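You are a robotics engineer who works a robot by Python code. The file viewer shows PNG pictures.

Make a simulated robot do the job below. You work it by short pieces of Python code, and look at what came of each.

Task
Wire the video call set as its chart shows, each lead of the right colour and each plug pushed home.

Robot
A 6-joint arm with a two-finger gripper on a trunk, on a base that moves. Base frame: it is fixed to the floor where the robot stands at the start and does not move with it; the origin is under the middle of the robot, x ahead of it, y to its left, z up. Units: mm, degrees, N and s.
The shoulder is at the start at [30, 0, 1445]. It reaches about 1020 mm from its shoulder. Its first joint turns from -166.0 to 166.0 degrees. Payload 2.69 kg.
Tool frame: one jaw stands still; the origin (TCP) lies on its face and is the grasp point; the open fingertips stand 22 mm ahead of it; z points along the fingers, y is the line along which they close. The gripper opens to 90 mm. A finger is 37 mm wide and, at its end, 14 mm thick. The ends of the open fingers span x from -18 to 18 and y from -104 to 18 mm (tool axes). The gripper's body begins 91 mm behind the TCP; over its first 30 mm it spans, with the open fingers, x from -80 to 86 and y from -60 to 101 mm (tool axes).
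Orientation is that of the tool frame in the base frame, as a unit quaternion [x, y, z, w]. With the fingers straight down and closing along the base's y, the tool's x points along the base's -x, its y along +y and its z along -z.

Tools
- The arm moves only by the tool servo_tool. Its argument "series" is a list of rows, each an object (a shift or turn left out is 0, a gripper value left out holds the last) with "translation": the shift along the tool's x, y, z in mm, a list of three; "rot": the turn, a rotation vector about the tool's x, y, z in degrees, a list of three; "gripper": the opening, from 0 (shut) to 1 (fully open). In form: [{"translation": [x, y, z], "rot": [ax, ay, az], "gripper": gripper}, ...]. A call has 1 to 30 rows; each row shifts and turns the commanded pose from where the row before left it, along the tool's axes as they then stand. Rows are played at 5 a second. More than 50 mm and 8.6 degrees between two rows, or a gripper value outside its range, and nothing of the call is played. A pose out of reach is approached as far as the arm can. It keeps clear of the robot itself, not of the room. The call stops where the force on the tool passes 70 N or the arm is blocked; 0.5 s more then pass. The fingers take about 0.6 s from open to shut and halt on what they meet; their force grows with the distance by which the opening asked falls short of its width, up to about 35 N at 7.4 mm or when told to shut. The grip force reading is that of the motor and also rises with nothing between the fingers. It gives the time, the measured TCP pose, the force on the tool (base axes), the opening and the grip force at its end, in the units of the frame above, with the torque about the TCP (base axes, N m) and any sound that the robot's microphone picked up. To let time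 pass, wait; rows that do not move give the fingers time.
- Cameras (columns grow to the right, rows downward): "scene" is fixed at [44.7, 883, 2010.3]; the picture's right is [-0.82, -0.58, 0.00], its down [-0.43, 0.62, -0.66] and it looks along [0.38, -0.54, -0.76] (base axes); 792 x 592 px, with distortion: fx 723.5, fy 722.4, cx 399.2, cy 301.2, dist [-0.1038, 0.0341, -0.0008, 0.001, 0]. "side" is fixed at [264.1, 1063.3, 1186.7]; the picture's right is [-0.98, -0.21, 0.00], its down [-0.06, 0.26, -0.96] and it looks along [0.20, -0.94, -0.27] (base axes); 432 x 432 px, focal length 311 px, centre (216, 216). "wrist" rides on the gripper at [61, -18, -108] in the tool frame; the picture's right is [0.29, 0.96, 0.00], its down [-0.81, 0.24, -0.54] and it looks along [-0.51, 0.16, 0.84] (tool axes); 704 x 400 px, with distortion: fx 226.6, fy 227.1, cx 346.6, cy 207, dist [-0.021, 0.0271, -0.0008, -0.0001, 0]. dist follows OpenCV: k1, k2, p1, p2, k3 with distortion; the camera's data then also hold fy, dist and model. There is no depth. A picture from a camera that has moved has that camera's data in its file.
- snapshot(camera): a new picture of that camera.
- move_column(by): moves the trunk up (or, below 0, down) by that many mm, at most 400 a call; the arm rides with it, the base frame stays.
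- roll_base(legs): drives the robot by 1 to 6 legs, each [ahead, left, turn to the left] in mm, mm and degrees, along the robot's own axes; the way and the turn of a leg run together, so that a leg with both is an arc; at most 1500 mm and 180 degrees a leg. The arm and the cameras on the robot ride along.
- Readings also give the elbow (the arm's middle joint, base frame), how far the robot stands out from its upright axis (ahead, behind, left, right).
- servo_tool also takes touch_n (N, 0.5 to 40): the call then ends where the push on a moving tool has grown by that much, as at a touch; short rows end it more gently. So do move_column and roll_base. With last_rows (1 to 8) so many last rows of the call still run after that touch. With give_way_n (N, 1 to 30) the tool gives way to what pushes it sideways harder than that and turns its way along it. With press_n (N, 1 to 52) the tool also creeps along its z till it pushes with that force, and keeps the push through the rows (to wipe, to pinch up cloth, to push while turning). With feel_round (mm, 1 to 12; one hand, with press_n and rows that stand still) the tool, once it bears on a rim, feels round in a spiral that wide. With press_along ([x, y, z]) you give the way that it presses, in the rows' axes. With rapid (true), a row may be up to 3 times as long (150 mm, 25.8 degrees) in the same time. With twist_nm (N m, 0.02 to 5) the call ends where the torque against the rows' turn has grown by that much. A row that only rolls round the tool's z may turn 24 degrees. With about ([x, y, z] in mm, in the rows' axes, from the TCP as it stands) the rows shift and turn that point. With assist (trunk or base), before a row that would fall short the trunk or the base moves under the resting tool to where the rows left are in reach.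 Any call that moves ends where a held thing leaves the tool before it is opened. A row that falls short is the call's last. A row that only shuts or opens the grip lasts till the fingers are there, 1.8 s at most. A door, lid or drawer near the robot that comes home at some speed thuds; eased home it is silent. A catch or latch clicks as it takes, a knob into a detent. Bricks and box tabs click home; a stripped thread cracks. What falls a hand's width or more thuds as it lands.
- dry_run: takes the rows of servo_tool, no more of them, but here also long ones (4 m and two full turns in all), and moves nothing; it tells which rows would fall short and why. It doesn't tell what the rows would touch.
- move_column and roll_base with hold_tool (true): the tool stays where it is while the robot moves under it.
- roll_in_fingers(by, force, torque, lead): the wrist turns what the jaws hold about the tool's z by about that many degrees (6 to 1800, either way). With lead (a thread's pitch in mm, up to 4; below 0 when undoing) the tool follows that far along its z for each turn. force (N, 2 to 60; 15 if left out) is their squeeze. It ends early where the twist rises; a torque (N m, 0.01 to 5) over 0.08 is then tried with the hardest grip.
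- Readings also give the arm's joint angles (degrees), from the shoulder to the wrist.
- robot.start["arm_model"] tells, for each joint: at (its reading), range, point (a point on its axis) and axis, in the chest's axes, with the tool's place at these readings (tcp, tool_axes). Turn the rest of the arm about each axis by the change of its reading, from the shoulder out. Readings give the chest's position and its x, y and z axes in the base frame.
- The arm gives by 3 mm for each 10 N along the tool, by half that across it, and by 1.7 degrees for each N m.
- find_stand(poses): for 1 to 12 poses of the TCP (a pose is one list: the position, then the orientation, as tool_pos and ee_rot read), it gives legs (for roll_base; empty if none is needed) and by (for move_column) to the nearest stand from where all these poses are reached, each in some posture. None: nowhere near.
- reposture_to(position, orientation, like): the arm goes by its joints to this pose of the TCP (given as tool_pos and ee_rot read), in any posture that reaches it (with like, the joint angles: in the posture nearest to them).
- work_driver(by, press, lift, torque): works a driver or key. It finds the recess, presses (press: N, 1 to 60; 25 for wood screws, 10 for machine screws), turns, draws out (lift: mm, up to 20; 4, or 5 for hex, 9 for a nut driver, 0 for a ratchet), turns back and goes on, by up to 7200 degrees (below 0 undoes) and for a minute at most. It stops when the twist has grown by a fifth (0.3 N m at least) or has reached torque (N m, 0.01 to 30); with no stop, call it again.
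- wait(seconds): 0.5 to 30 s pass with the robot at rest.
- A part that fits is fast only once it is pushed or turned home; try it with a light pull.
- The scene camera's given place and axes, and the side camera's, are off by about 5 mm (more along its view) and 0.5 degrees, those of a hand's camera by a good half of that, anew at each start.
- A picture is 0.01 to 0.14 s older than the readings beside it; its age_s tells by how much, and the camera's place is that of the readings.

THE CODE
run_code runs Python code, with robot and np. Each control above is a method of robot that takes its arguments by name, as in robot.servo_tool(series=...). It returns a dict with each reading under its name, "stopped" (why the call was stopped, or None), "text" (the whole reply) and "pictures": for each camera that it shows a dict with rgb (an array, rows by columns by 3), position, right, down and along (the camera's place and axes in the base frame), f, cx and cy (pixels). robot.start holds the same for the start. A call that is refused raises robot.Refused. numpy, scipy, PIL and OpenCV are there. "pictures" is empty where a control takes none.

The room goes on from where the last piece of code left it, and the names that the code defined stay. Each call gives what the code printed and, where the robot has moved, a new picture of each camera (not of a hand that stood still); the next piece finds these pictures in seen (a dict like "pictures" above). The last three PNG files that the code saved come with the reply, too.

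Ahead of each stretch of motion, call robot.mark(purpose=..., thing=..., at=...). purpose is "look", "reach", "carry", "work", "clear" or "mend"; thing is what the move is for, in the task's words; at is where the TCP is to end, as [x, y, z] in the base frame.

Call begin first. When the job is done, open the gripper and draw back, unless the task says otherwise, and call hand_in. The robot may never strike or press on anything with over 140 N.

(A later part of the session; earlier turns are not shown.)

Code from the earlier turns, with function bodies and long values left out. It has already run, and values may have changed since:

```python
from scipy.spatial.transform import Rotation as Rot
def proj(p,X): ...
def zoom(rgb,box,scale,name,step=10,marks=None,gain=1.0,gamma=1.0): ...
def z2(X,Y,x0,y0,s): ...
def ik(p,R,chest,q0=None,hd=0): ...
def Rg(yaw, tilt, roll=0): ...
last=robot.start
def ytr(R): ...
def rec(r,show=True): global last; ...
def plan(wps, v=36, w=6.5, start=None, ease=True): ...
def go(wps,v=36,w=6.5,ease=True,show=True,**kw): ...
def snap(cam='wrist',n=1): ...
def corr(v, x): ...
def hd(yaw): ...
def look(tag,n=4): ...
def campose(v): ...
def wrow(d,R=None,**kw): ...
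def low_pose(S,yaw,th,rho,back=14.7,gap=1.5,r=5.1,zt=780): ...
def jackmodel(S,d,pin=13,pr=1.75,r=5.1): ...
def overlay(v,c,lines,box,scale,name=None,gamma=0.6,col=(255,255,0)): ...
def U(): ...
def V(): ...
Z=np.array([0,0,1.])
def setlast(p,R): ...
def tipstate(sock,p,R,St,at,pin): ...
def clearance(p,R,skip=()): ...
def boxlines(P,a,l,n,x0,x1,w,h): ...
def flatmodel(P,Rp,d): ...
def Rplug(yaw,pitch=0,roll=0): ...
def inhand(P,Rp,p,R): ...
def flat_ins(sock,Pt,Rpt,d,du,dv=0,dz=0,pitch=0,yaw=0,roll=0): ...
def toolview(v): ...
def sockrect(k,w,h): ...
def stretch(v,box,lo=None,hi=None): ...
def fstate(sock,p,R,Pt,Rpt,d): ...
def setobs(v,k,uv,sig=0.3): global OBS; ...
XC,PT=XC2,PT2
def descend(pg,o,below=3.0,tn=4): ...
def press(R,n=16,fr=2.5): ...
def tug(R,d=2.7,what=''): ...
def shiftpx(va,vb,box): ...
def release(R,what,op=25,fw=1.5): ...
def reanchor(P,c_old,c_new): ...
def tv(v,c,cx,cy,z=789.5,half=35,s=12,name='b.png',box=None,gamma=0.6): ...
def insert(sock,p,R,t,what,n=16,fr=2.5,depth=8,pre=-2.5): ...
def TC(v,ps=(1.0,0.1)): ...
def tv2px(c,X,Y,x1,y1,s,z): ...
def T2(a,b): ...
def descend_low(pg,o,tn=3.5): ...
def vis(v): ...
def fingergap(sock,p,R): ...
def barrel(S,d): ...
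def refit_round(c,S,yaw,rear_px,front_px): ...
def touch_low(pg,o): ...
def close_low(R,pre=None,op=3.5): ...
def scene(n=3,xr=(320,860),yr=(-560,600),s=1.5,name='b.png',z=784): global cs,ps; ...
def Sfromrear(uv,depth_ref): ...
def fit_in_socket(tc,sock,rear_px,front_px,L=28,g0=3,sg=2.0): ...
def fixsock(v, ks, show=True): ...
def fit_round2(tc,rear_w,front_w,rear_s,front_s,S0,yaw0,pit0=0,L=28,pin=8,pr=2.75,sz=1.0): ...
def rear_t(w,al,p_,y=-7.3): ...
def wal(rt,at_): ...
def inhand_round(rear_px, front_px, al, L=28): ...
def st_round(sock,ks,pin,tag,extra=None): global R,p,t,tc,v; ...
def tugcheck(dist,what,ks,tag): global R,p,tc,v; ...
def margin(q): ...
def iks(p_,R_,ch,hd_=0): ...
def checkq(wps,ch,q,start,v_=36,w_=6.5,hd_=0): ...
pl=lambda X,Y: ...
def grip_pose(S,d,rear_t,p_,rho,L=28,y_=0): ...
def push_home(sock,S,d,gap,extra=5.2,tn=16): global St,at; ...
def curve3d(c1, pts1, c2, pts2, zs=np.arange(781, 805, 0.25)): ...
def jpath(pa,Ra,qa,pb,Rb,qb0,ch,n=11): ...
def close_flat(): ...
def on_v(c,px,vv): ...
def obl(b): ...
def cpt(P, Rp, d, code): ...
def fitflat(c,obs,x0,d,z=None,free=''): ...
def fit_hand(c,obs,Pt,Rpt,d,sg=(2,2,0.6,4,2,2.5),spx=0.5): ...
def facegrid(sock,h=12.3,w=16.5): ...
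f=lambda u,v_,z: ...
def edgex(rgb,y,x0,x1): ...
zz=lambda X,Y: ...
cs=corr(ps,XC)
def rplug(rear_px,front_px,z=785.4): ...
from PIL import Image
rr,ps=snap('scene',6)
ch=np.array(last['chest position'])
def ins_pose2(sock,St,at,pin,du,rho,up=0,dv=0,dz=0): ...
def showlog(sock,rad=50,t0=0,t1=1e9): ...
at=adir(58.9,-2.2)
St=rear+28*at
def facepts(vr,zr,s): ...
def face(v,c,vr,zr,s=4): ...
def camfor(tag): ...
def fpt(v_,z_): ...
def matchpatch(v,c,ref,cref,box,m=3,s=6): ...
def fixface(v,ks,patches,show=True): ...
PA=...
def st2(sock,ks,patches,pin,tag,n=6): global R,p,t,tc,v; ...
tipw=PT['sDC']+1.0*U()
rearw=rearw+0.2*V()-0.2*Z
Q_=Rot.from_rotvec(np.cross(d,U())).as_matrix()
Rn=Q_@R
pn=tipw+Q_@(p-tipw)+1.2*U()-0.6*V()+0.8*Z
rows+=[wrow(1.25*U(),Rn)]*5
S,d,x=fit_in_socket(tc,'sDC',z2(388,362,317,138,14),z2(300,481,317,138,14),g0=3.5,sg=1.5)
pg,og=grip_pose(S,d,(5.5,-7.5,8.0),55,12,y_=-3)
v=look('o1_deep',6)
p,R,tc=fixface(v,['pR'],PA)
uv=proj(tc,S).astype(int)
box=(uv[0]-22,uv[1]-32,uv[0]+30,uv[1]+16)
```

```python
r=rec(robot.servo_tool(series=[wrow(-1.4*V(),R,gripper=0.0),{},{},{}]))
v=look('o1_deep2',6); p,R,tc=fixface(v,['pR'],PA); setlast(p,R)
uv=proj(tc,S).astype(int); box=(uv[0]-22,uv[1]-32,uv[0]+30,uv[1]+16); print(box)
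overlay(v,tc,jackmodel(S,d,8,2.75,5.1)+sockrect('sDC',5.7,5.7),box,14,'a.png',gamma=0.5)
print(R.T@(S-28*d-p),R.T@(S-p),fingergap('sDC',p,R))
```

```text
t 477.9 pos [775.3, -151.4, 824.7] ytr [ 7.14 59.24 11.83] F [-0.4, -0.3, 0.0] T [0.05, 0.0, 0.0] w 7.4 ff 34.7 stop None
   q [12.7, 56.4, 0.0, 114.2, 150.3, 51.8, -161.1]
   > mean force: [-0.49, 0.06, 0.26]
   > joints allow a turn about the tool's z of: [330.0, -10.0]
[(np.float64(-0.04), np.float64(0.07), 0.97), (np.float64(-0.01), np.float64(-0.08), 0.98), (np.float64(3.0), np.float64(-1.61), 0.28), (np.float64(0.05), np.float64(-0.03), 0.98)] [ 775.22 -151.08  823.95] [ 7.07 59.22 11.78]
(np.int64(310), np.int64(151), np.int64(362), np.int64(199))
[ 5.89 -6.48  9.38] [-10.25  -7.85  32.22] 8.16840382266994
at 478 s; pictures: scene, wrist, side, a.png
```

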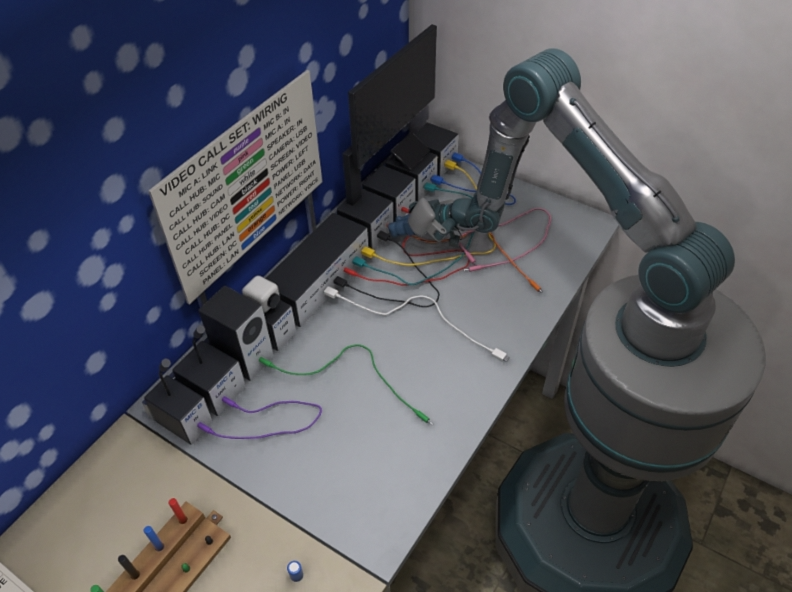

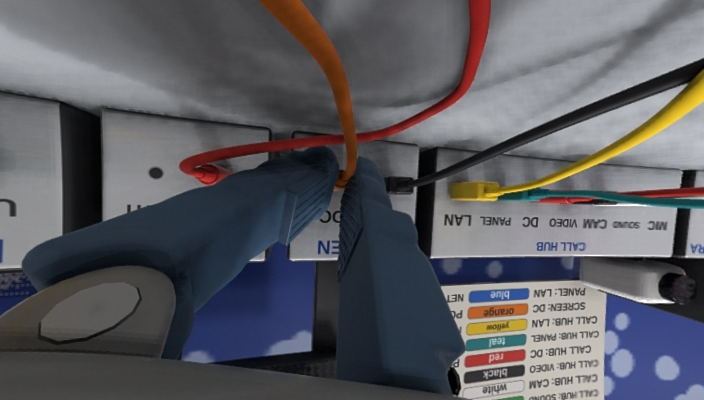

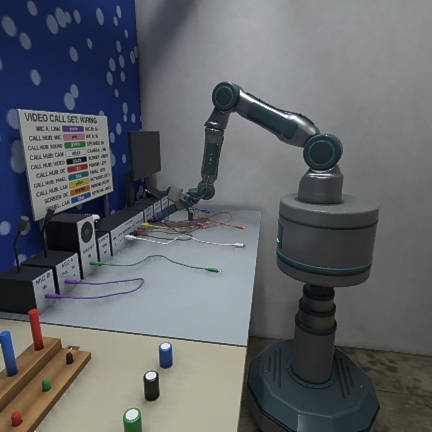

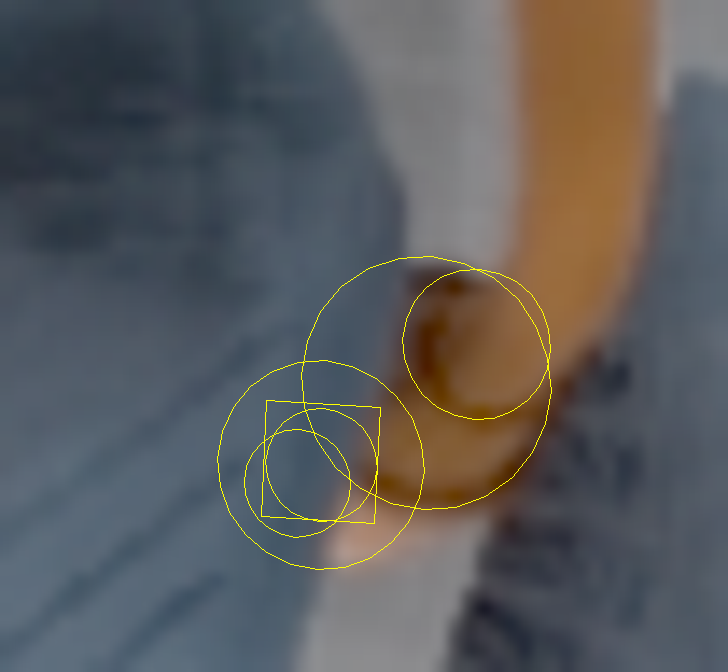

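```python
d=Rplug(XC[18]+0.3,-3.3)[:,0]; S=PT['sDC']-2.2*d
robot.mark(purpose='work',thing='push the orange plug home in SCREEN: DC',at=(p+3*U()).tolist())
r=push_home('sDC',S,d,2.4,extra=5.8,tn=17)
v=look('o1_home',6); p,R,tc=fixface(v,['pR'],PA); setlast(p,R); print(tipstate('sDC',p,R,St,at,0),fingergap('sDC',p,R))
uv=proj(tc,S).astype(int); box=(uv[0]-22,uv[1]-32,uv[0]+30,uv[1]+16)
overlay(v,tc,jackmodel(PT['sDC'],U(),8,2.75,5.1),box,14,'a.png',gamma=0.5)
```

```text
t 480.1 pos [777.6, -149.5, 825.5] ytr [ 6.09 55.58 12.01] F [-3.3, -1.5, 1.6] T [-0.03, -0.03, -0.03] w 8.8 ff 34.7 stop stopped in row 6: the force on the tool changed by as much as was asked; the commanded pose now lies on the row's line, as far along as the tool got
   q [12.2, 54.8, 0.0, 113.4, 148.9, 46.2, -158.3]
   > joints allow a turn about the tool's z of: [330.0, -10.0]
   > heard: snap
   > stopped in row 6: the force on the tool changed by as much as was asked; the commanded pose now lies on the row's line, as far along as the tool got
[(np.float64(0.02), np.float64(0.09), 0.97), (np.float64(-0.02), np.float64(-0.06), 0.98), (np.float64(3.0), np.float64(-1.67), 0.31), (np.float64(0.02), np.float64(-0.02), 0.98)] [ 777.66 -150.75  825.73] [ 6.14 55.56 12.11]
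(array([-0.42,  0.13, -0.4 ]), array([ 0.13, -0.3 ])) 5.61248392461787
at 480 s; pictures: scene, wrist, side, a.png
```

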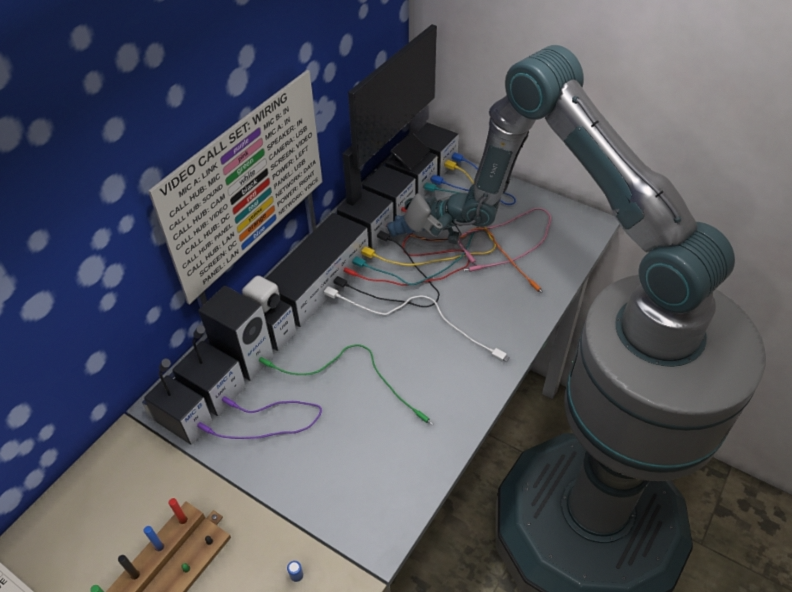

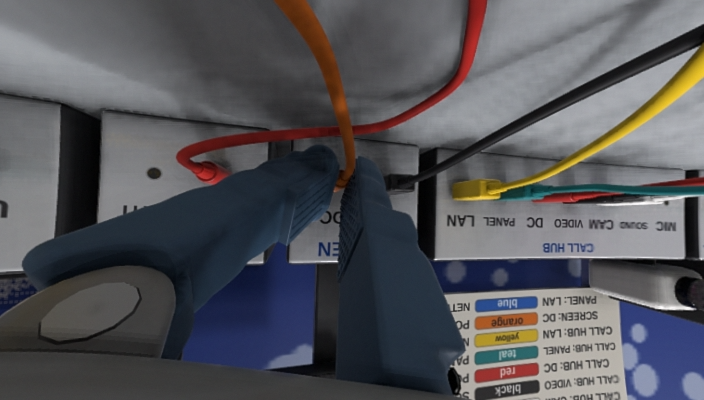

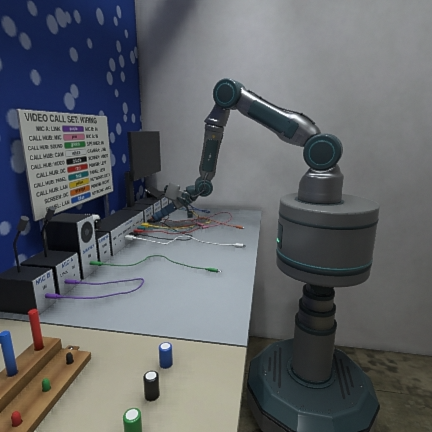

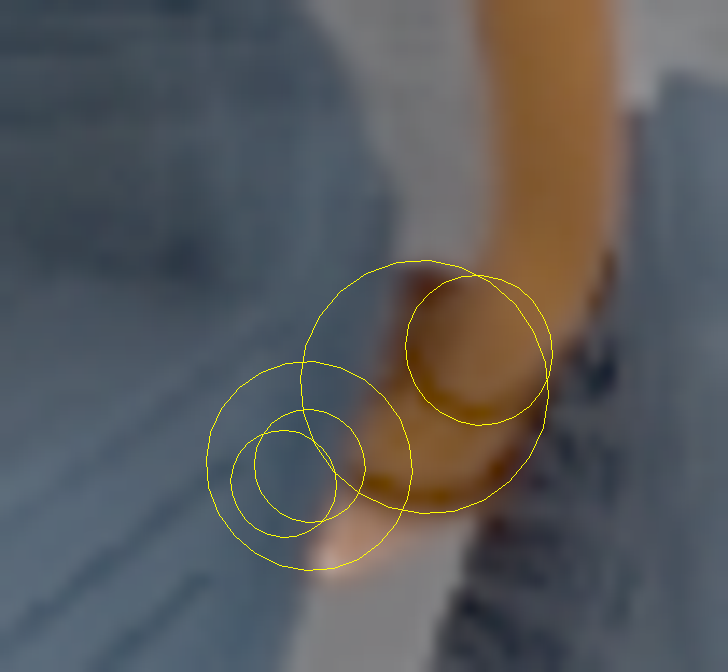

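```python
p_home=p.copy(); r=tug(R,3.2,'orange plug in SCREEN: DC')
v=look('o1_tug',6); p,R,tc=fixface(v,['pR'],PA); setlast(p,R); print('hand moved by',round((p-p_home)@U(),2),r['mean force'])
scene(6,(380,860),(-500,100),2)
zoom(ps['rgb'],(440,195,570,305),9,'a.png')
```

```text
t 481.1 pos [776.6, -150.3, 825.9] ytr [ 6.24 56.61 11.8 ] F [6.9, -1.6, -0.5] T [0.0, -0.06, -0.02] w 8.8 ff 34.8 stop None
   q [12.2, 54.9, 0.0, 113.9, 149.7, 47.7, -159.4]
   > mean force: [5.99, -1.37, -1.04]
   > joints allow a turn about the tool's z of: [330.0, -10.0]
[(np.float64(-0.03), np.float64(0.11), 0.97), (np.float64(-0.01), np.float64(-0.05), 0.98), (np.float64(3.0), np.float64(-0.78), 0.29), (np.float64(0.05), np.float64(-0.02), 0.98)] [ 777.21 -150.42  826.26] [ 6.22 56.53 11.9 ]
hand moved by -0.44 [5.99, -1.37, -1.04]
at 481 s; pictures: scene, wrist, side, b.png, a.png
```

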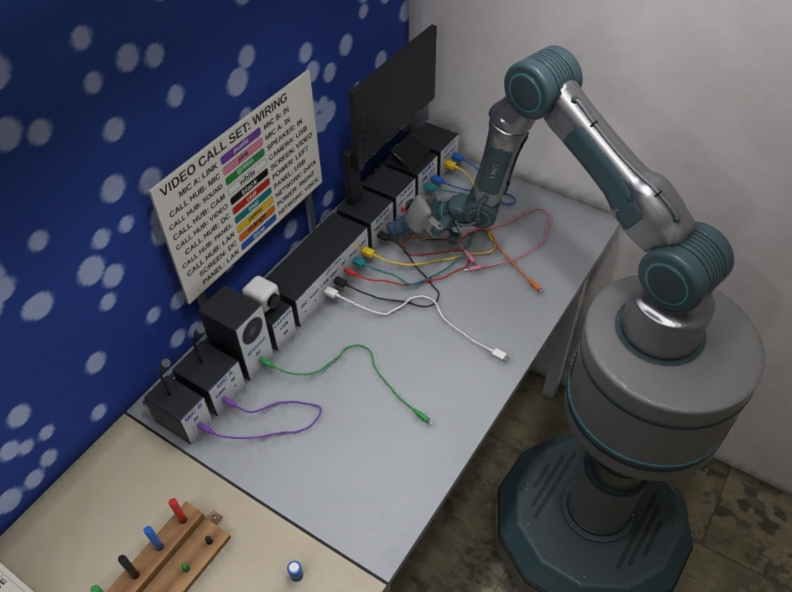

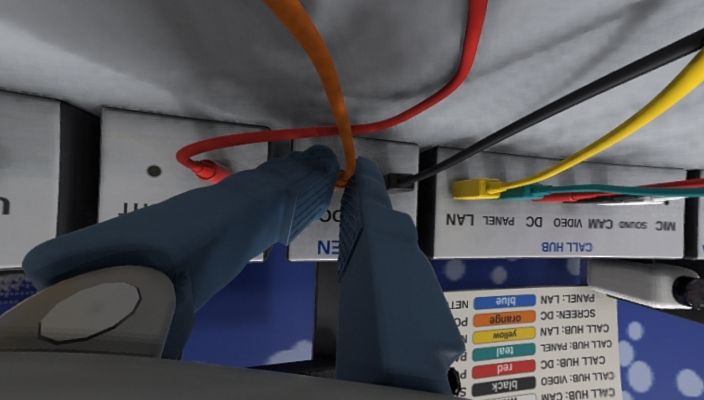

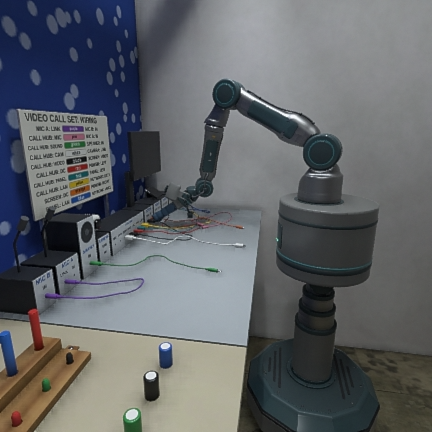

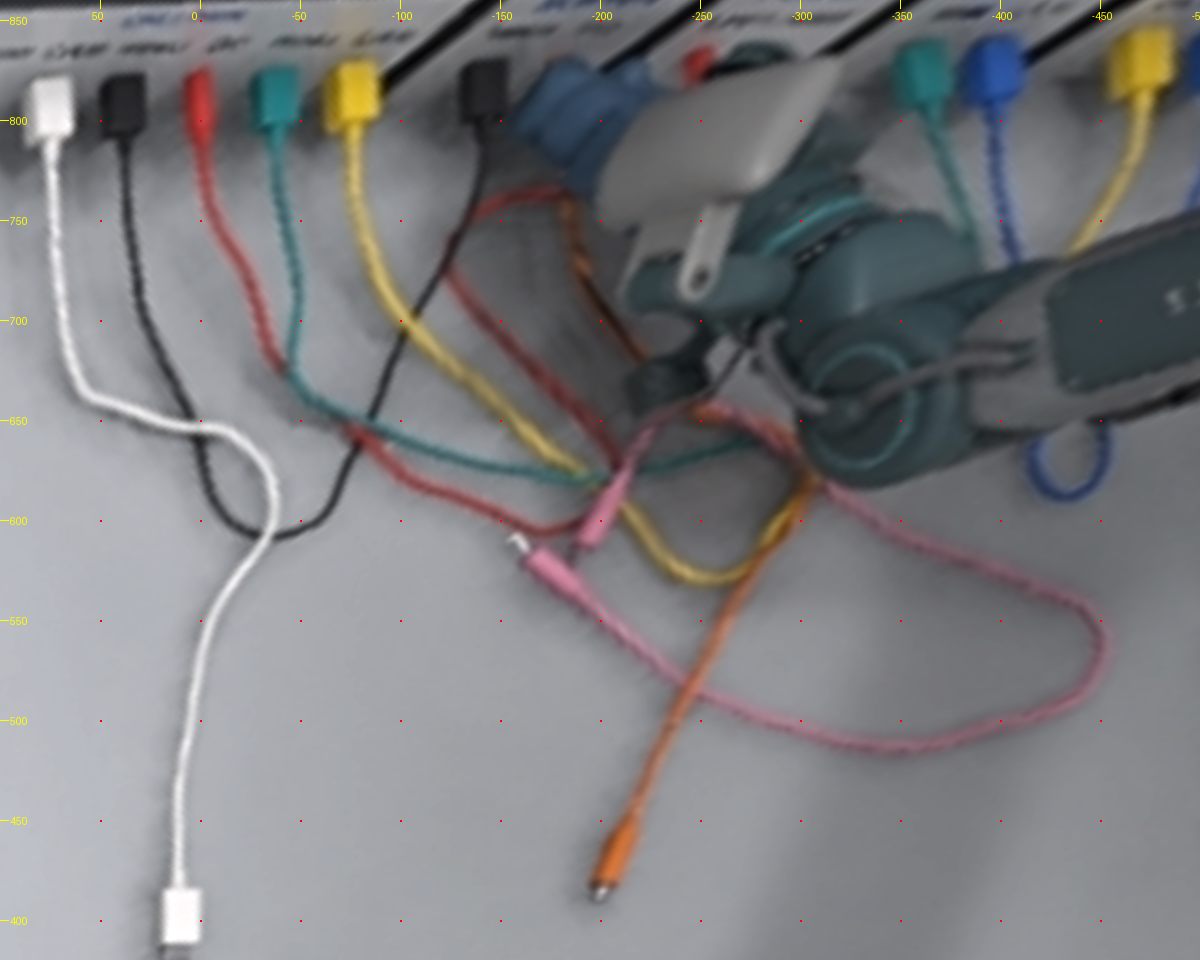

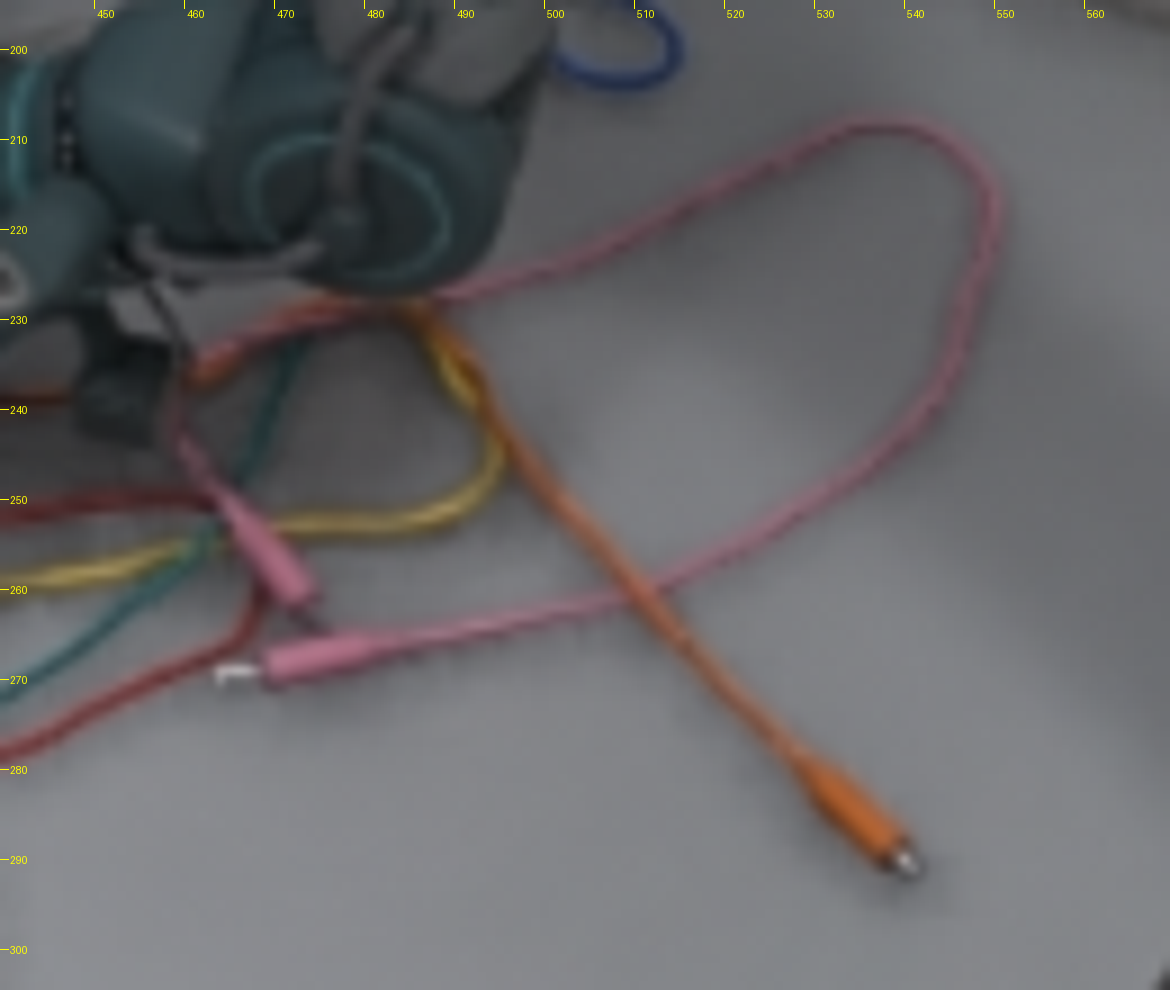

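```python
rr,psd=snap('side',8); psd['tag']='side'; cd=corr(psd,XC)
O2,o2y=rplug((529.3,280.6),(538.6,288.6))
d=hd(o2y)
a=overlay(ps,cs,jackmodel(O2,d,8,2.75,5.1),(515,268,555,302),20,None,gamma=0.8)
uv=proj(cd,O2).astype(int)
b=overlay(psd,cd,jackmodel(O2,d,8,2.75,5.1)[:0],(uv[0]-26,uv[1]-17,uv[0]+14,uv[1]+17),20,None,gamma=0.8)
print(proj(cd,O2),proj(cd,O2-28*d),uv[0]-26,uv[1]-17)
im=Image.new('RGB',(1600,680)); im.paste(a,(0,0)); im.paste(b,(800,0)); im.save('a.png')
```

```text
[ 448.4 -211.7  785.4] [ 419.  -201.8  785.4] 161.5 31.0
[241.5  227.01] [235.64 225.99] 215 210
at 481 s; pictures: a.png
```

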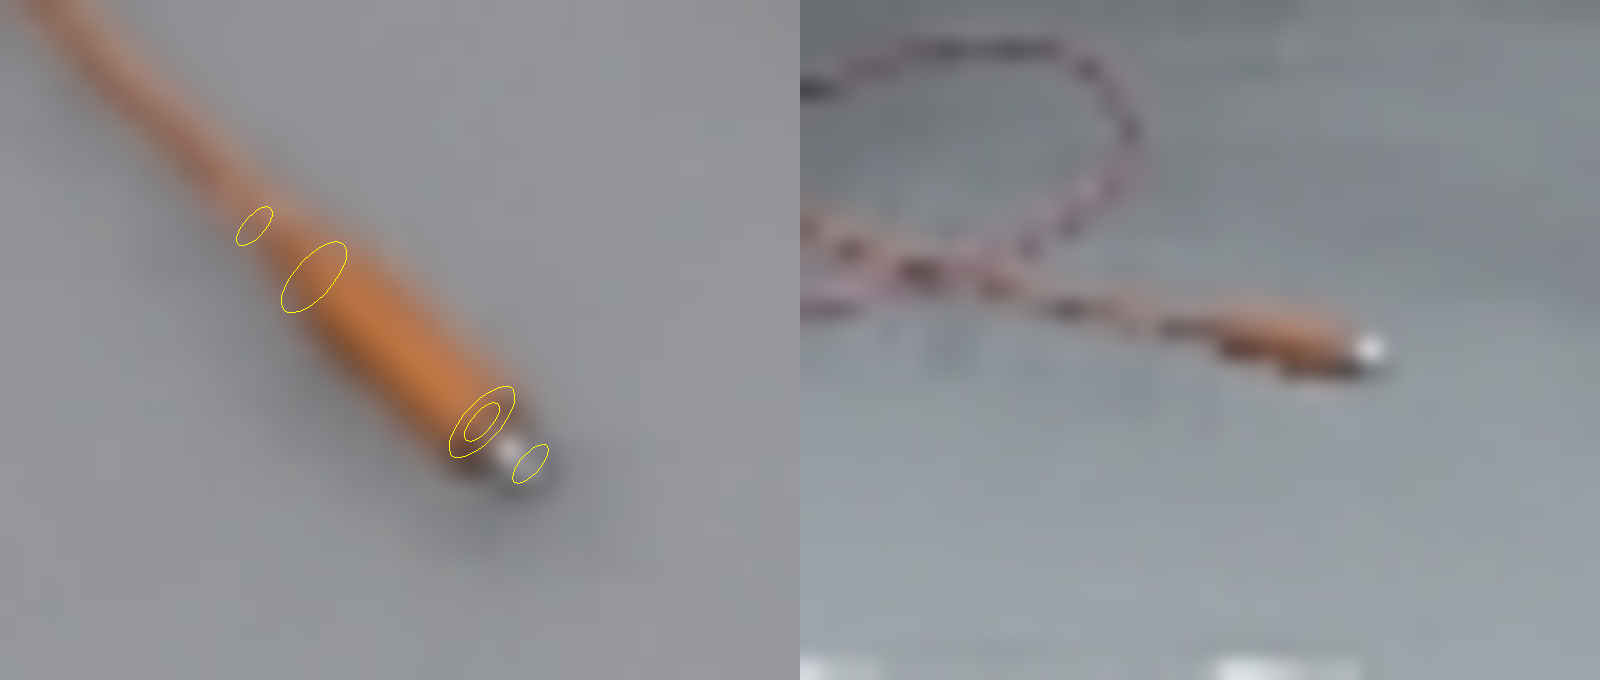

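```python
q=np.array([20.1,64.8,0,88.5,13.4,82.9,-159.0])
for yw in (155,158,161):
  for th in (56.5,58.5):
    for rho in (10,12,15):
        pg,Rl=low_pose(O2,yw,th,rho,back=14.7,gap=2.8,zt=780.3)
        q_,e=ik(pg,Rl,ch,q,0); print(yw,th,rho,pg.round(),q_.round(),round(e,2),clearance(pg,Rl)[0])
```

```text
155 56.5 10 [ 438. -215.  807.] [  19.   61.    0.  100.   -1.   76. -168.] 0.0 (np.float64(15.8), 'cam', 'table')
155 56.5 12 [ 438. -215.  807.] [  19.   61.    0.  100.   -1.   76. -166.] 0.0 (np.float64(14.5), 'cam', 'table')
155 56.5 15 [ 439. -214.  807.] [  18.   62.    0.  100.   -2.   76. -163.] 0.0 (np.float64(11.5), 'finger', 'table')
155 58.5 10 [ 439. -216.  807.] [  19.   62.    0.   99.   -0.   78. -168.] 0.0 (np.float64(10.4), 'cam', 'table')
155 58.5 12 [ 439. -215.  807.] [  19.   62.    0.   99.   -1.   78. -166.] 0.0 (np.float64(9.2), 'cam', 'table')
155 58.5 15 [ 440. -214.  807.] [  18.   63.    0.   98.   -2.   78. -163.] 0.0 (np.float64(7.3), 'cam', 'table')
158 56.5 10 [ 439. -214.  807.] [  18.   61.    0.  100.   -2.   76. -169.] 0.0 (np.float64(15.8), 'cam', 'table')
158 56.5 12 [ 439. -214.  807.] [  17.   61.    0.  100.   -3.   76. -167.] 0.0 (np.float64(14.5), 'cam', 'table')
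158 56.5 15 [ 439. -213.  807.] [  16.   62.    0.  100.   -4.   76. -164.] 0.0 (np.float64(11.5), 'finger', 'table')
158 58.5 10 [ 439. -215.  807.] [  18.   62.    0.   99.   -2.   78. -169.] 0.0 (np.float64(10.4), 'cam', 'table')
158 58.5 12 [ 440. -214.  807.] [  18.   62.    0.   99.   -2.   78. -167.] 0.0 (np.float64(9.2), 'cam', 'table')
158 58.5 15 [ 440. -213.  807.] [  17.   63.    0.   98.   -3.   78. -164.] 0.0 (np.float64(7.3), 'cam', 'table')
161 56.5 10 [ 439. -213.  807.] [  17.   61.    0.  100.   -4.   75. -169.] 0.0 (np.float64(15.8), 'cam', 'table')
161 56.5 12 [ 439. -212.  807.] [  16.   61.    0.  100.   -4.   76. -167.] 0.0 (np.float64(14.5), 'cam', 'table')
161 56.5 15 [ 440. -211.  807.] [  15.   62.    0.  100.   -5.   76. -164.] 0.0 (np.float64(11.5), 'finger', 'table')
161 58.5 10 [ 440. -213.  807.] [  17.   62.    0.   99.   -3.   78. -170.] 0.0 (np.float64(10.4), 'cam', 'table')
161 58.5 12 [ 440. -213.  807.] [  16.   62.    0.   99.   -4.   78. -167.] 0.0 (np.float64(9.2), 'cam', 'table')
161 58.5 15 [ 441. -212.  807.] [  15.   63.    0.   99.   -5.   78. -164.] 0.0 (np.float64(7.3), 'cam', 'table')
at 481 s; pictures: none, as the robot has not moved
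```

```python
o2y=160.5; o=(o2y,55.5,12); pg,Rl=low_pose(O2,*o,back=14.7,gap=2.8,zt=780.3)
w=[(p+[-12,1,24],(7,56,13)),([690,-175,875],(38,56,15)),([570,-200,882],(100,56,14)),(pg+[15,-8,44],(150,55.5,12)),(pg+[0,0,16],o)]
_=checkq(w,ch,np.array(last['joint angles']),(p,R),42,8)
```

```text
0 [ 769. -150.  845.    7.   56.   13.] [  12.   53.    0.  116.  148.   47. -158.] 0.0 (np.float64(50.7), 'finger', 'boxes')
1 [ 742. -154.  863.   13.   56.   14.] [  16.   50.    0.  119.  136.   48. -154.] 0.0 (np.float64(68.8), 'finger', 'table')
2 [ 724. -161.  869.   21.   56.   15.] [  20.   49.    0.  118.  122.   50. -150.] 0.0 (np.float64(74.2), 'finger', 'table')
3 [ 709. -168.  872.   28.   56.   15.] [  24.   49.    0.  116.  108.   51. -146.] 0.0 (np.float64(77.3), 'finger', 'table')
4 [ 694. -174.  875.   36.   56.   15.] [  26.   50.    0.  114.   96.   54. -142.] 0.0 (np.float64(79.4), 'finger', 'table')
5 [ 678. -178.  876.   44.   56.   15.] [  29.   50.    0.  111.   86.   57. -140.] 0.0 (np.float64(81.1), 'finger', 'table')
6 [ 662. -182.  878.   52.   56.   15.] [  30.   51.    0.  109.   76.   60. -138.] 0.0 (np.float64(82.6), 'finger', 'table')
7 [ 647. -185.  879.   59.   56.   15.] [  31.   52.    0.  106.   68.   64. -137.] 0.0 (np.float64(83.9), 'finger', 'table')
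8 [ 633. -188.  880.   67.   56.   15.] [  31.   53.    0.  103.   60.   67. -137.] 0.0 (np.float64(85.1), 'finger', 'table')
9 [ 619. -191.  881.   75.   56.   15.] [  31.   54.    0.  100.   53.   71. -137.] 0.0 (np.float64(86.1), 'finger', 'table')
10 [ 604. -194.  881.   83.   56.   14.] [  31.   54.    0.   97.   47.   75. -139.] 0.0 (np.float64(86.9), 'finger', 'table')
11 [ 590. -196.  882.   90.   56.   14.] [  30.   55.    0.   95.   41.   78. -140.] 0.0 (np.float64(87.5), 'finger', 'table')
12 [ 574. -199.  882.   98.   56.   14.] [  29.   56.    0.   94.   36.   81. -143.] 0.0 (np.float64(87.9), 'finger', 'table')
13 [ 557. -203.  882.  106.   56.   14.] [  28.   56.    0.   93.   30.   83. -145.] 0.0 (np.float64(87.7), 'finger', 'table')
14 [ 538. -207.  880.  114.   56.   13.] [  27.   56.    0.   93.   25.   85. -149.] 0.0 (np.float64(86.1), 'finger', 'table')
15 [ 518. -211.  876.  121.   56.   13.] [  26.   56.    0.   94.   20.   85. -153.] 0.0 (np.float64(83.1), 'finger', 'table')
16 [ 499. -215.  871.  129.   56.   13.] [  25.   56.    0.   95.   14.   84. -157.] 0.0 (np.float64(78.7), 'finger', 'table')
17 [ 480. -218.  865.  137.   56.   12.] [  24.   56.    0.   97.    9.   83. -160.] 0.0 (np.float64(72.9), 'finger', 'table')
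18 [ 464. -220.  857.  145.   56.   12.] [  22.   56.    0.   99.    5.   81. -163.] 0.0 (np.float64(65.7), 'finger', 'table')
19 [ 450. -220.  847.  152.   56.   12.] [  20.   56.    0.  101.   -0.   79. -166.] 0.0 (np.float64(55.8), 'finger', 'table')
20 [ 442. -215.  831.  158.   56.   12.] [  17.   58.    0.  102.   -3.   77. -167.] 0.0 (np.float64(39.1), 'finger', 'table')
21 [ 439. -212.  823.  160.   56.   12.] [  16.   59.    0.  102.   -4.   76. -167.] 0.0 (np.float64(31.8), 'finger', 'table')
at 481 s; pictures: none, as the robot has not moved
```

```python
setlast(p,R); r=release(R,'orange plug in SCREEN: DC',op=16,fw=2.0)
v=look('o1_rel',6); p,R,tc=fixface(v,['pR'],PA); setlast(p,R)
uv=proj(tc,PT['sDC']).astype(int); box=(uv[0]-22,uv[1]-32,uv[0]+30,uv[1]+16)
overlay(v,tc,jackmodel(PT['sDC'],U(),8,2.75,5.1),box,14,'b.png',gamma=0.5)
robot.mark(purpose='reach',thing='orange lead, second plug',at=pg.tolist())
w[0]=(p+[-12,1.5,24],(7,56,13))
r=go(w,42,8)
v=look('o2_pre'); c=corr(v,XC); d=hd(o2y)
uv=proj(c,O2).astype(int); box=(uv[0]-40,uv[1]-50,uv[0]+40,uv[1]+25); print(box)
overlay(v,c,jackmodel(O2,d,8,2.75,5.1),box,11,'a.png',gamma=0.7)
```

```text
t 482.0 pos [776.2, -149.7, 824.3] ytr [ 6.27 56.37 11.91] F [-0.5, 0.3, 0.8] T [-0.02, 0.02, 0.04] w 15.9 ff 0.2 stop None
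   q [12.2, 55.0, 0.0, 113.9, 149.7, 47.7, -159.3]
   > joints allow a turn about the tool's z of: [330.0, -10.0]
[(np.float64(-0.01), np.float64(0.08), 0.97), (np.float64(-0.0), np.float64(-0.06), 0.98), (np.float64(3.0), np.float64(-1.33), 0.29), (np.float64(0.03), np.float64(-0.03), 0.98)] [ 776.05 -149.69  826.1 ] [ 6.25 56.37 11.93]
t 486.8 pos [437.7, -214.5, 824.7] ytr [160.71  55.91  11.88] F [-0.1, 0.0, 0.2] T [0.01, 0.05, 0.02] w 15.9 ff 0.0 stop None
   q [16.8, 58.3, 0.0, 101.9, -4.7, 76.2, -167.6]
   > joints allow a turn about the tool's z of: [340.0, 0.0]
   rows 22 err [-1.22 -2.06  1.3 ] [ 0.21  0.41 -0.12]
(np.int64(296), np.int64(89), np.int64(376), np.int64(164))
at 487 s; pictures: scene, wrist, side, b.png, a.png
```

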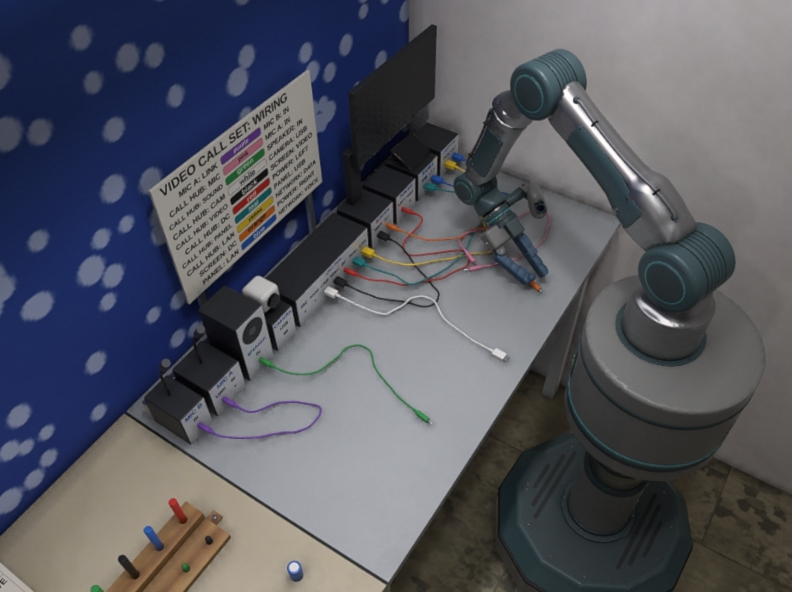

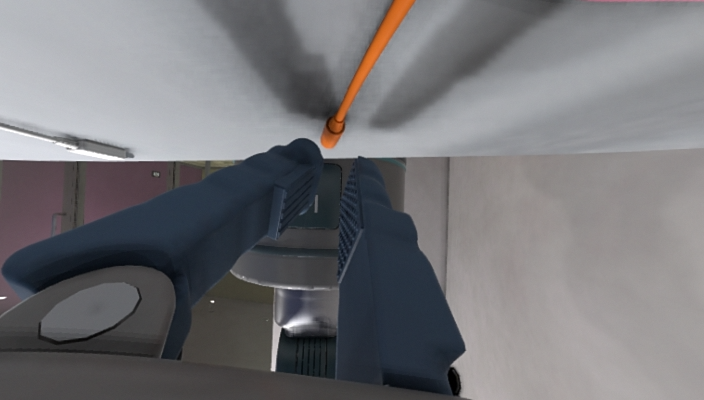

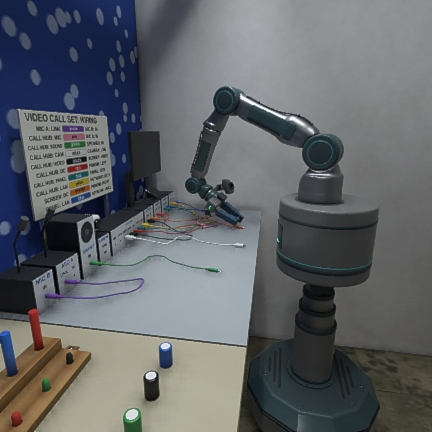

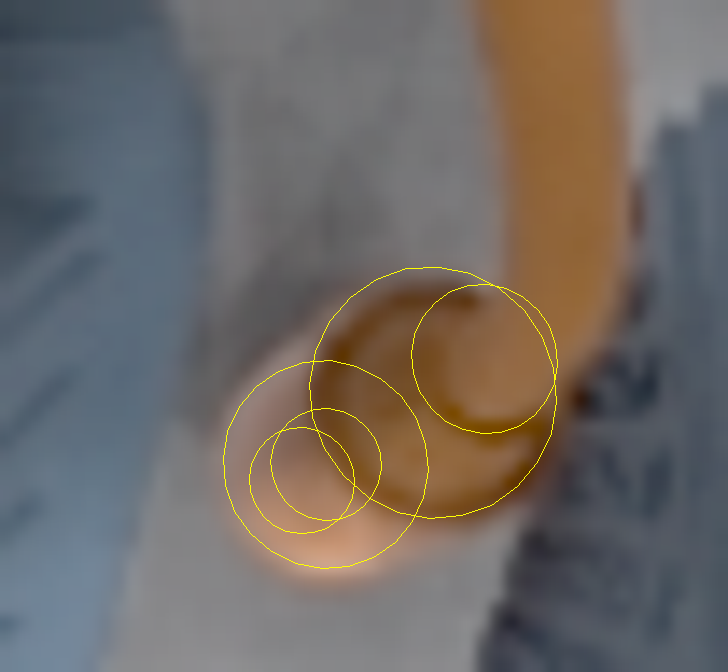

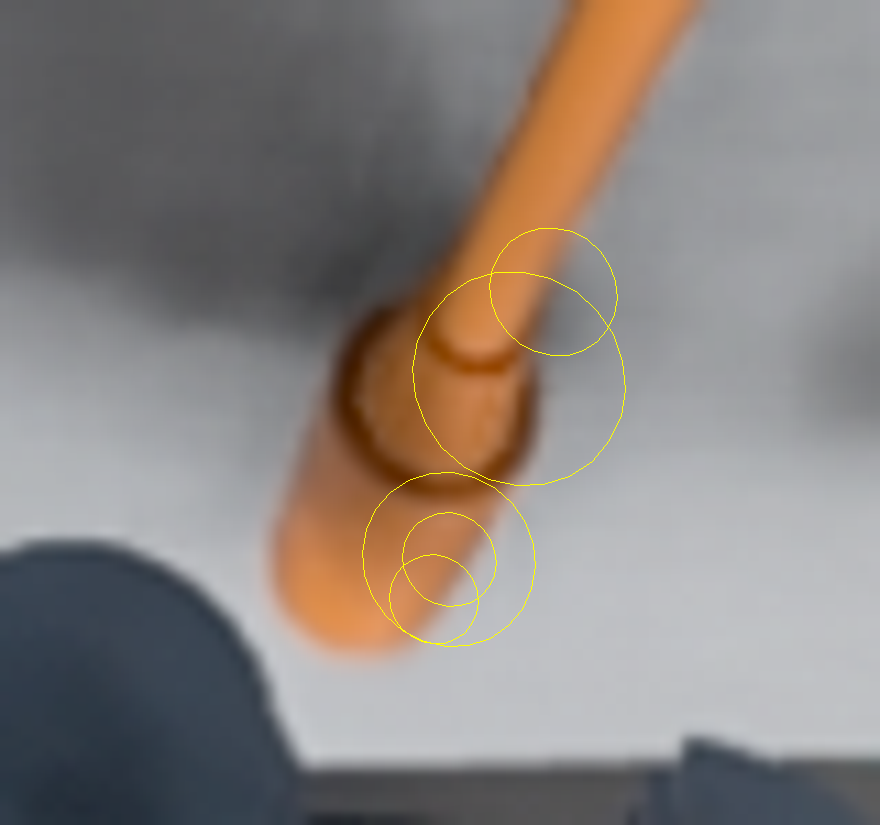

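```python
rp=z2(435,395,296,89,11); fp=z2(358,568,296,89,11)
S1,y1=refit_round(c,O2,o2y,rp,fp)
rr,ps=snap('scene',8); ps['tag']='scene'; cs=corr(ps,XC)
overlay(ps,cs,jackmodel(S1,hd(y1),8,2.75,5.1),(515,262,555,302),20,'a.png',gamma=0.8)
pc,Rc=campose(v); print(pc,ytr(Rc),last['tool_pos'])
S2_,d2,x=fit_round2(c,rp,fp,None,np.array([538.6,288.6]),O2,o2y,sz=2.0)
```

```text
rear [ 446.7  -207.4   786.56] front [ 420.74 -196.81  786.34] yaw 157.8155670491693
[ 438.44 -214.11  823.91] [160.61  55.79  12.07] [437.7, -214.5, 824.7]
S [ 418.87 -199.02  785.46] yaw,pitch [157.8   0.2] cam shift [-0.55 -2.53 -0.46] res [ 0.  -0.   0.2 -0.   0.2 -0.3 -1.3 -0.2 -0.8  1.1]
at 487 s; pictures: a.png
```

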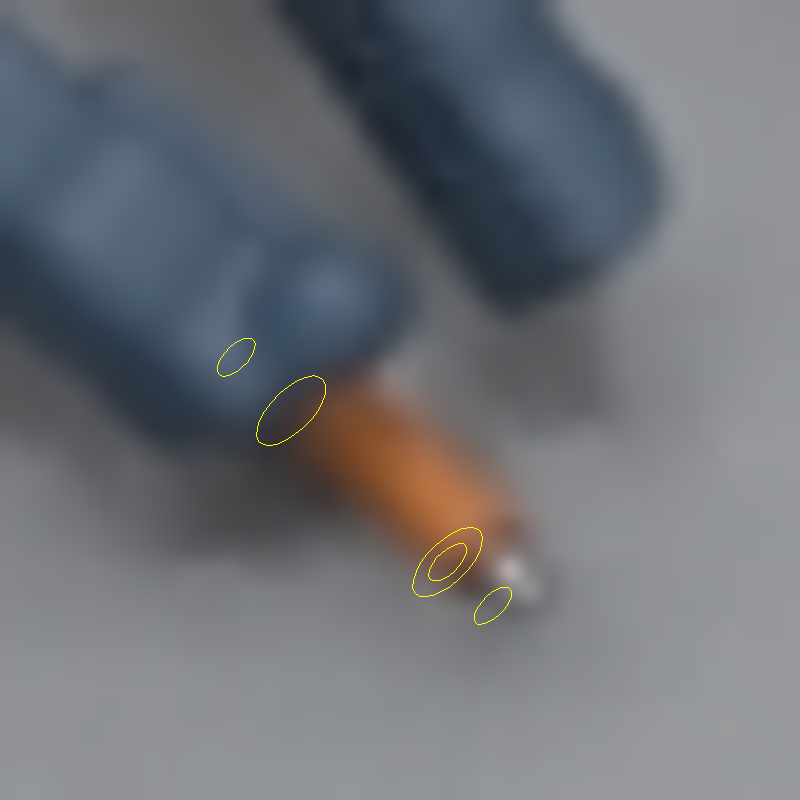

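```python
def fingerlines(p_,R_):
    L=[]
    for y_ in (0,14):
        L.append([p_+R_@np.array(x) for x in [(18.5,y_,-15),(18.5,y_,19),(16,y_,22),(-16,y_,22),(-18.5,y_,19),(-18.5,y_,-15)]])
    return L
a=overlay(ps,cs,fingerlines(pc,Rc),(515,255,560,300),16,None,gamma=0.7)
sh=np.array([-1.7,-5.0,0])
b=overlay(ps,cs,fingerlines(pc+sh,Rc)+jackmodel(S1+sh,hd(y1),8,2.75,5.1),(515,255,560,300),16,None,gamma=0.7)
im=Image.new('RGB',(1440,720)); im.paste(a,(0,0)); im.paste(b,(720,0)); im.save('a.png')
```

```text
at 487 s; pictures: a.png
```

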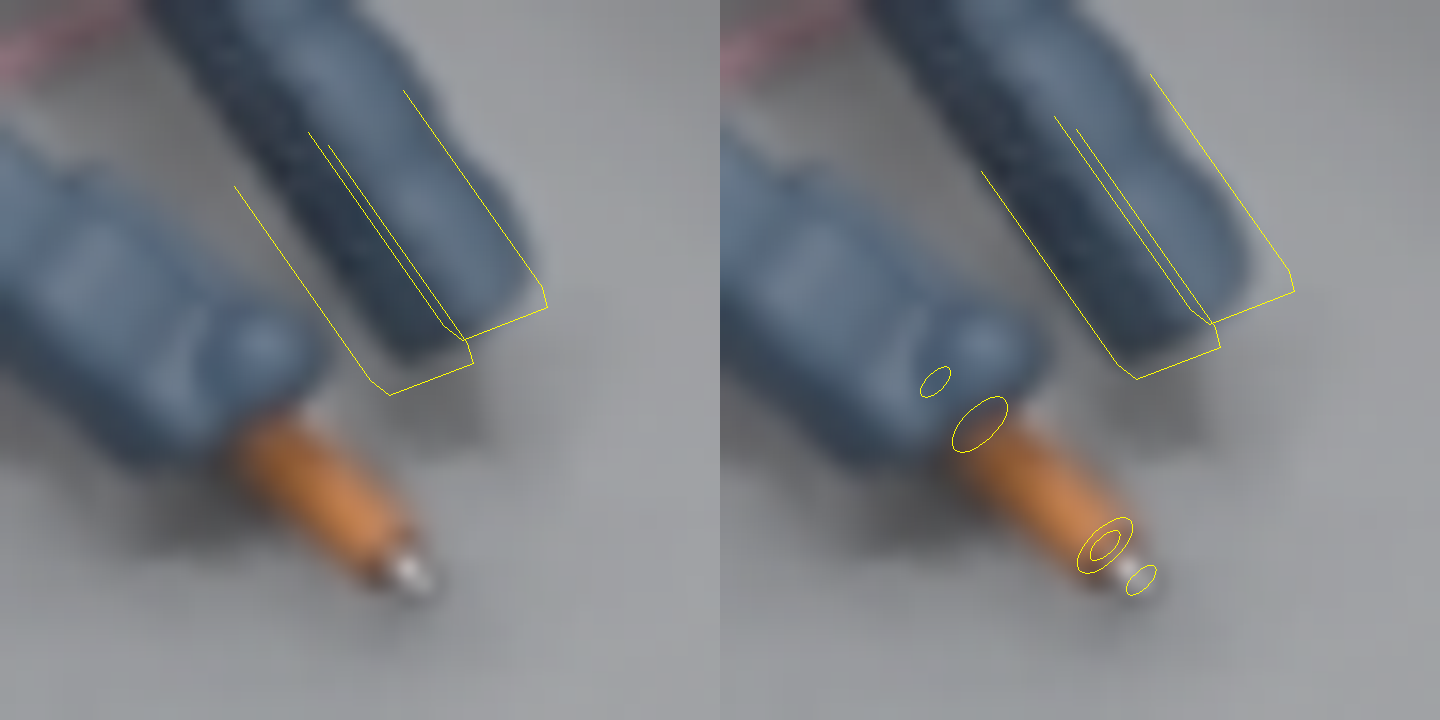

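```python
S=np.r_[S1[:2],785.4]; yw=158.6; o=(yw,55.5,12)
pg,Rl=low_pose(S,*o,back=14.2,gap=2.8,zt=781.0); print(pg,ik(pg,Rl,ch,np.array(last['joint angles']),0))
setlast(pc,Rc)
robot.mark(purpose='reach',thing='orange lead, second plug',at=pg.tolist())
r=touch_low(pg,o)
v=look('o2_low'); c=toolview(v); p,R=campose(v); print(p,ytr(R))
zoom(v['rgb'],(290,125,390,200),10,'a.png')
```

```text
[ 439.87 -207.89  808.1 ] (array([  16.36,   60.54,    0.  ,  101.16,   -2.66,   74.63, -166.55]), np.float64(2.710510478225561e-13))
t 489.5 pos [441.3, -207.6, 805.2] ytr [158.43  55.59  12.12] F [0.5, 0.6, 0.7] T [0.03, -0.03, 0.01] w 15.9 ff 0.0 stop stopped in row 11: the force on the tool changed by as much as was asked; the commanded pose now lies on the row's line, as far along as the tool got
   q [16.8, 60.5, 0.0, 100.8, -3.0, 74.9, -166.6]
   > joints allow a turn about the tool's z of: [330.0, 0.0]
   > stopped in row 11: the force on the tool changed by as much as was asked; the commanded pose now lies on the row's line, as far along as the tool got
[ 440.19 -207.38  804.92] [158.58  55.59  12.11]
at 490 s; pictures: scene, wrist, side, a.png
```

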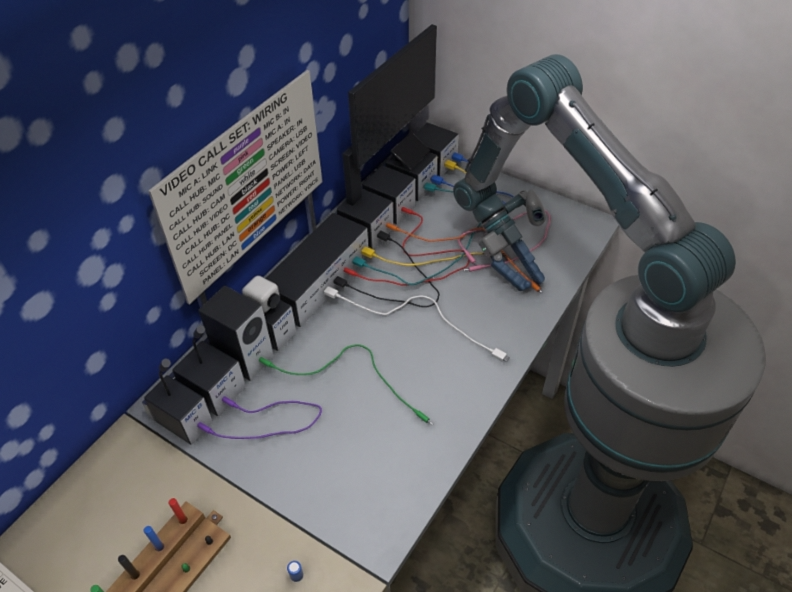

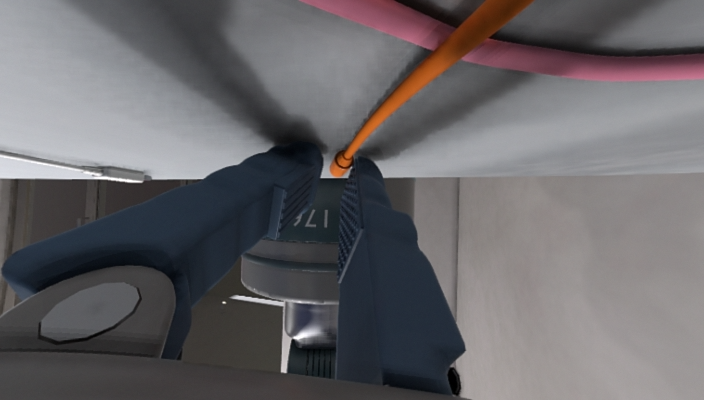

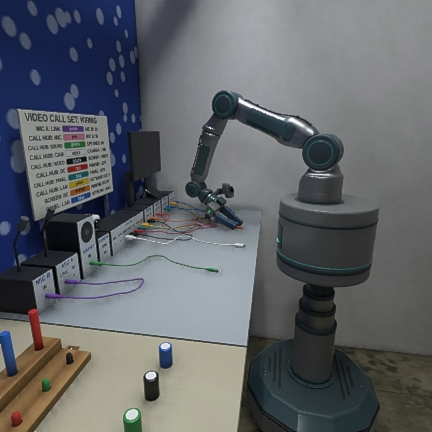

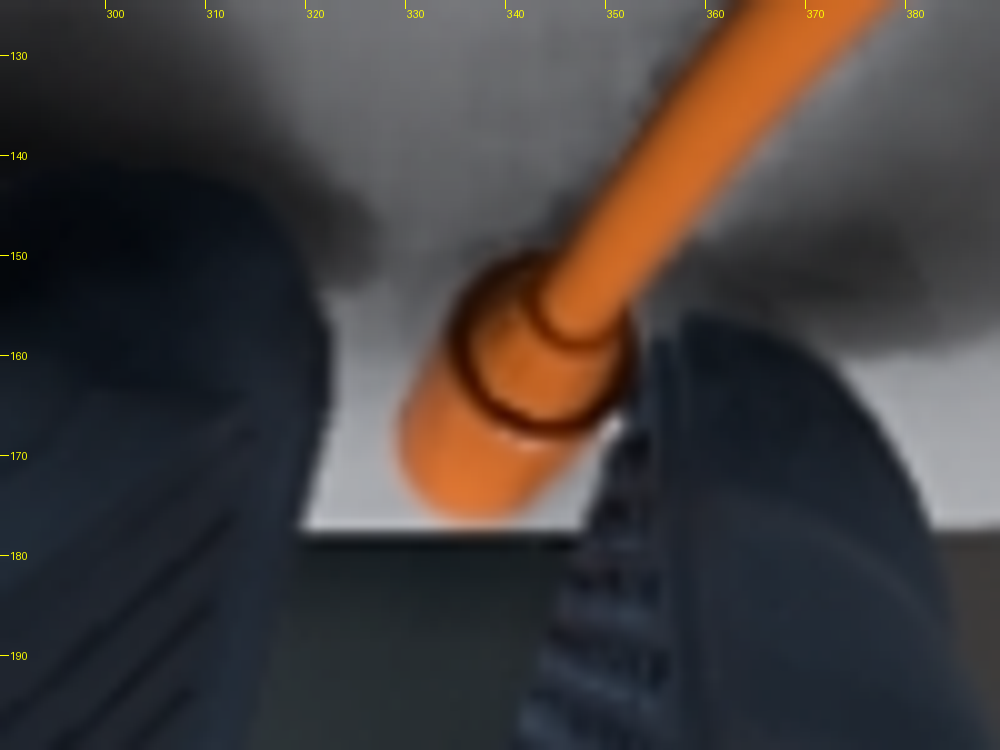

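```python
Fp=p+R@np.array([17.5,0,21]); on=ytr(R)+[0,3,0]; Rn=Rg(*on); pn=Fp-Rn@np.array([17.5,0,21])
print(clearance(pn,Rn))
setlast(p,R); pre,Q=plan([(pn,on)],v=5,w=3.2,ease=False)
r=close_low(Rn,pre=pre)
v=look('o2_closed'); c=toolview(v); p,R=campose(v); print(p,ytr(R))
zoom(v['rgb'],(300,135,380,195),12,'a.png')
```

```text
[(np.float64(6.5), 'cam', 'table'), (np.float64(10.9), 'finger', 'table'), (np.float64(38.3), 'body', 'table')]
t 491.3 pos [443.3, -207.4, 803.7] ytr [158.57  58.54  12.11] F [1.7, 1.5, 10.0] T [0.03, 0.07, -0.06] w 7.6 ff 23.1 stop None
   q [17.0, 62.6, 0.0, 98.3, -2.6, 78.3, -166.9]
   > mean force: [1.1, 0.84, 10.26]
   > joints allow a turn about the tool's z of: [340.0, 0.0]
[ 441.69 -206.6   803.31] [158.5   58.62  12.17]
at 491 s; pictures: scene, wrist, side, a.png
```

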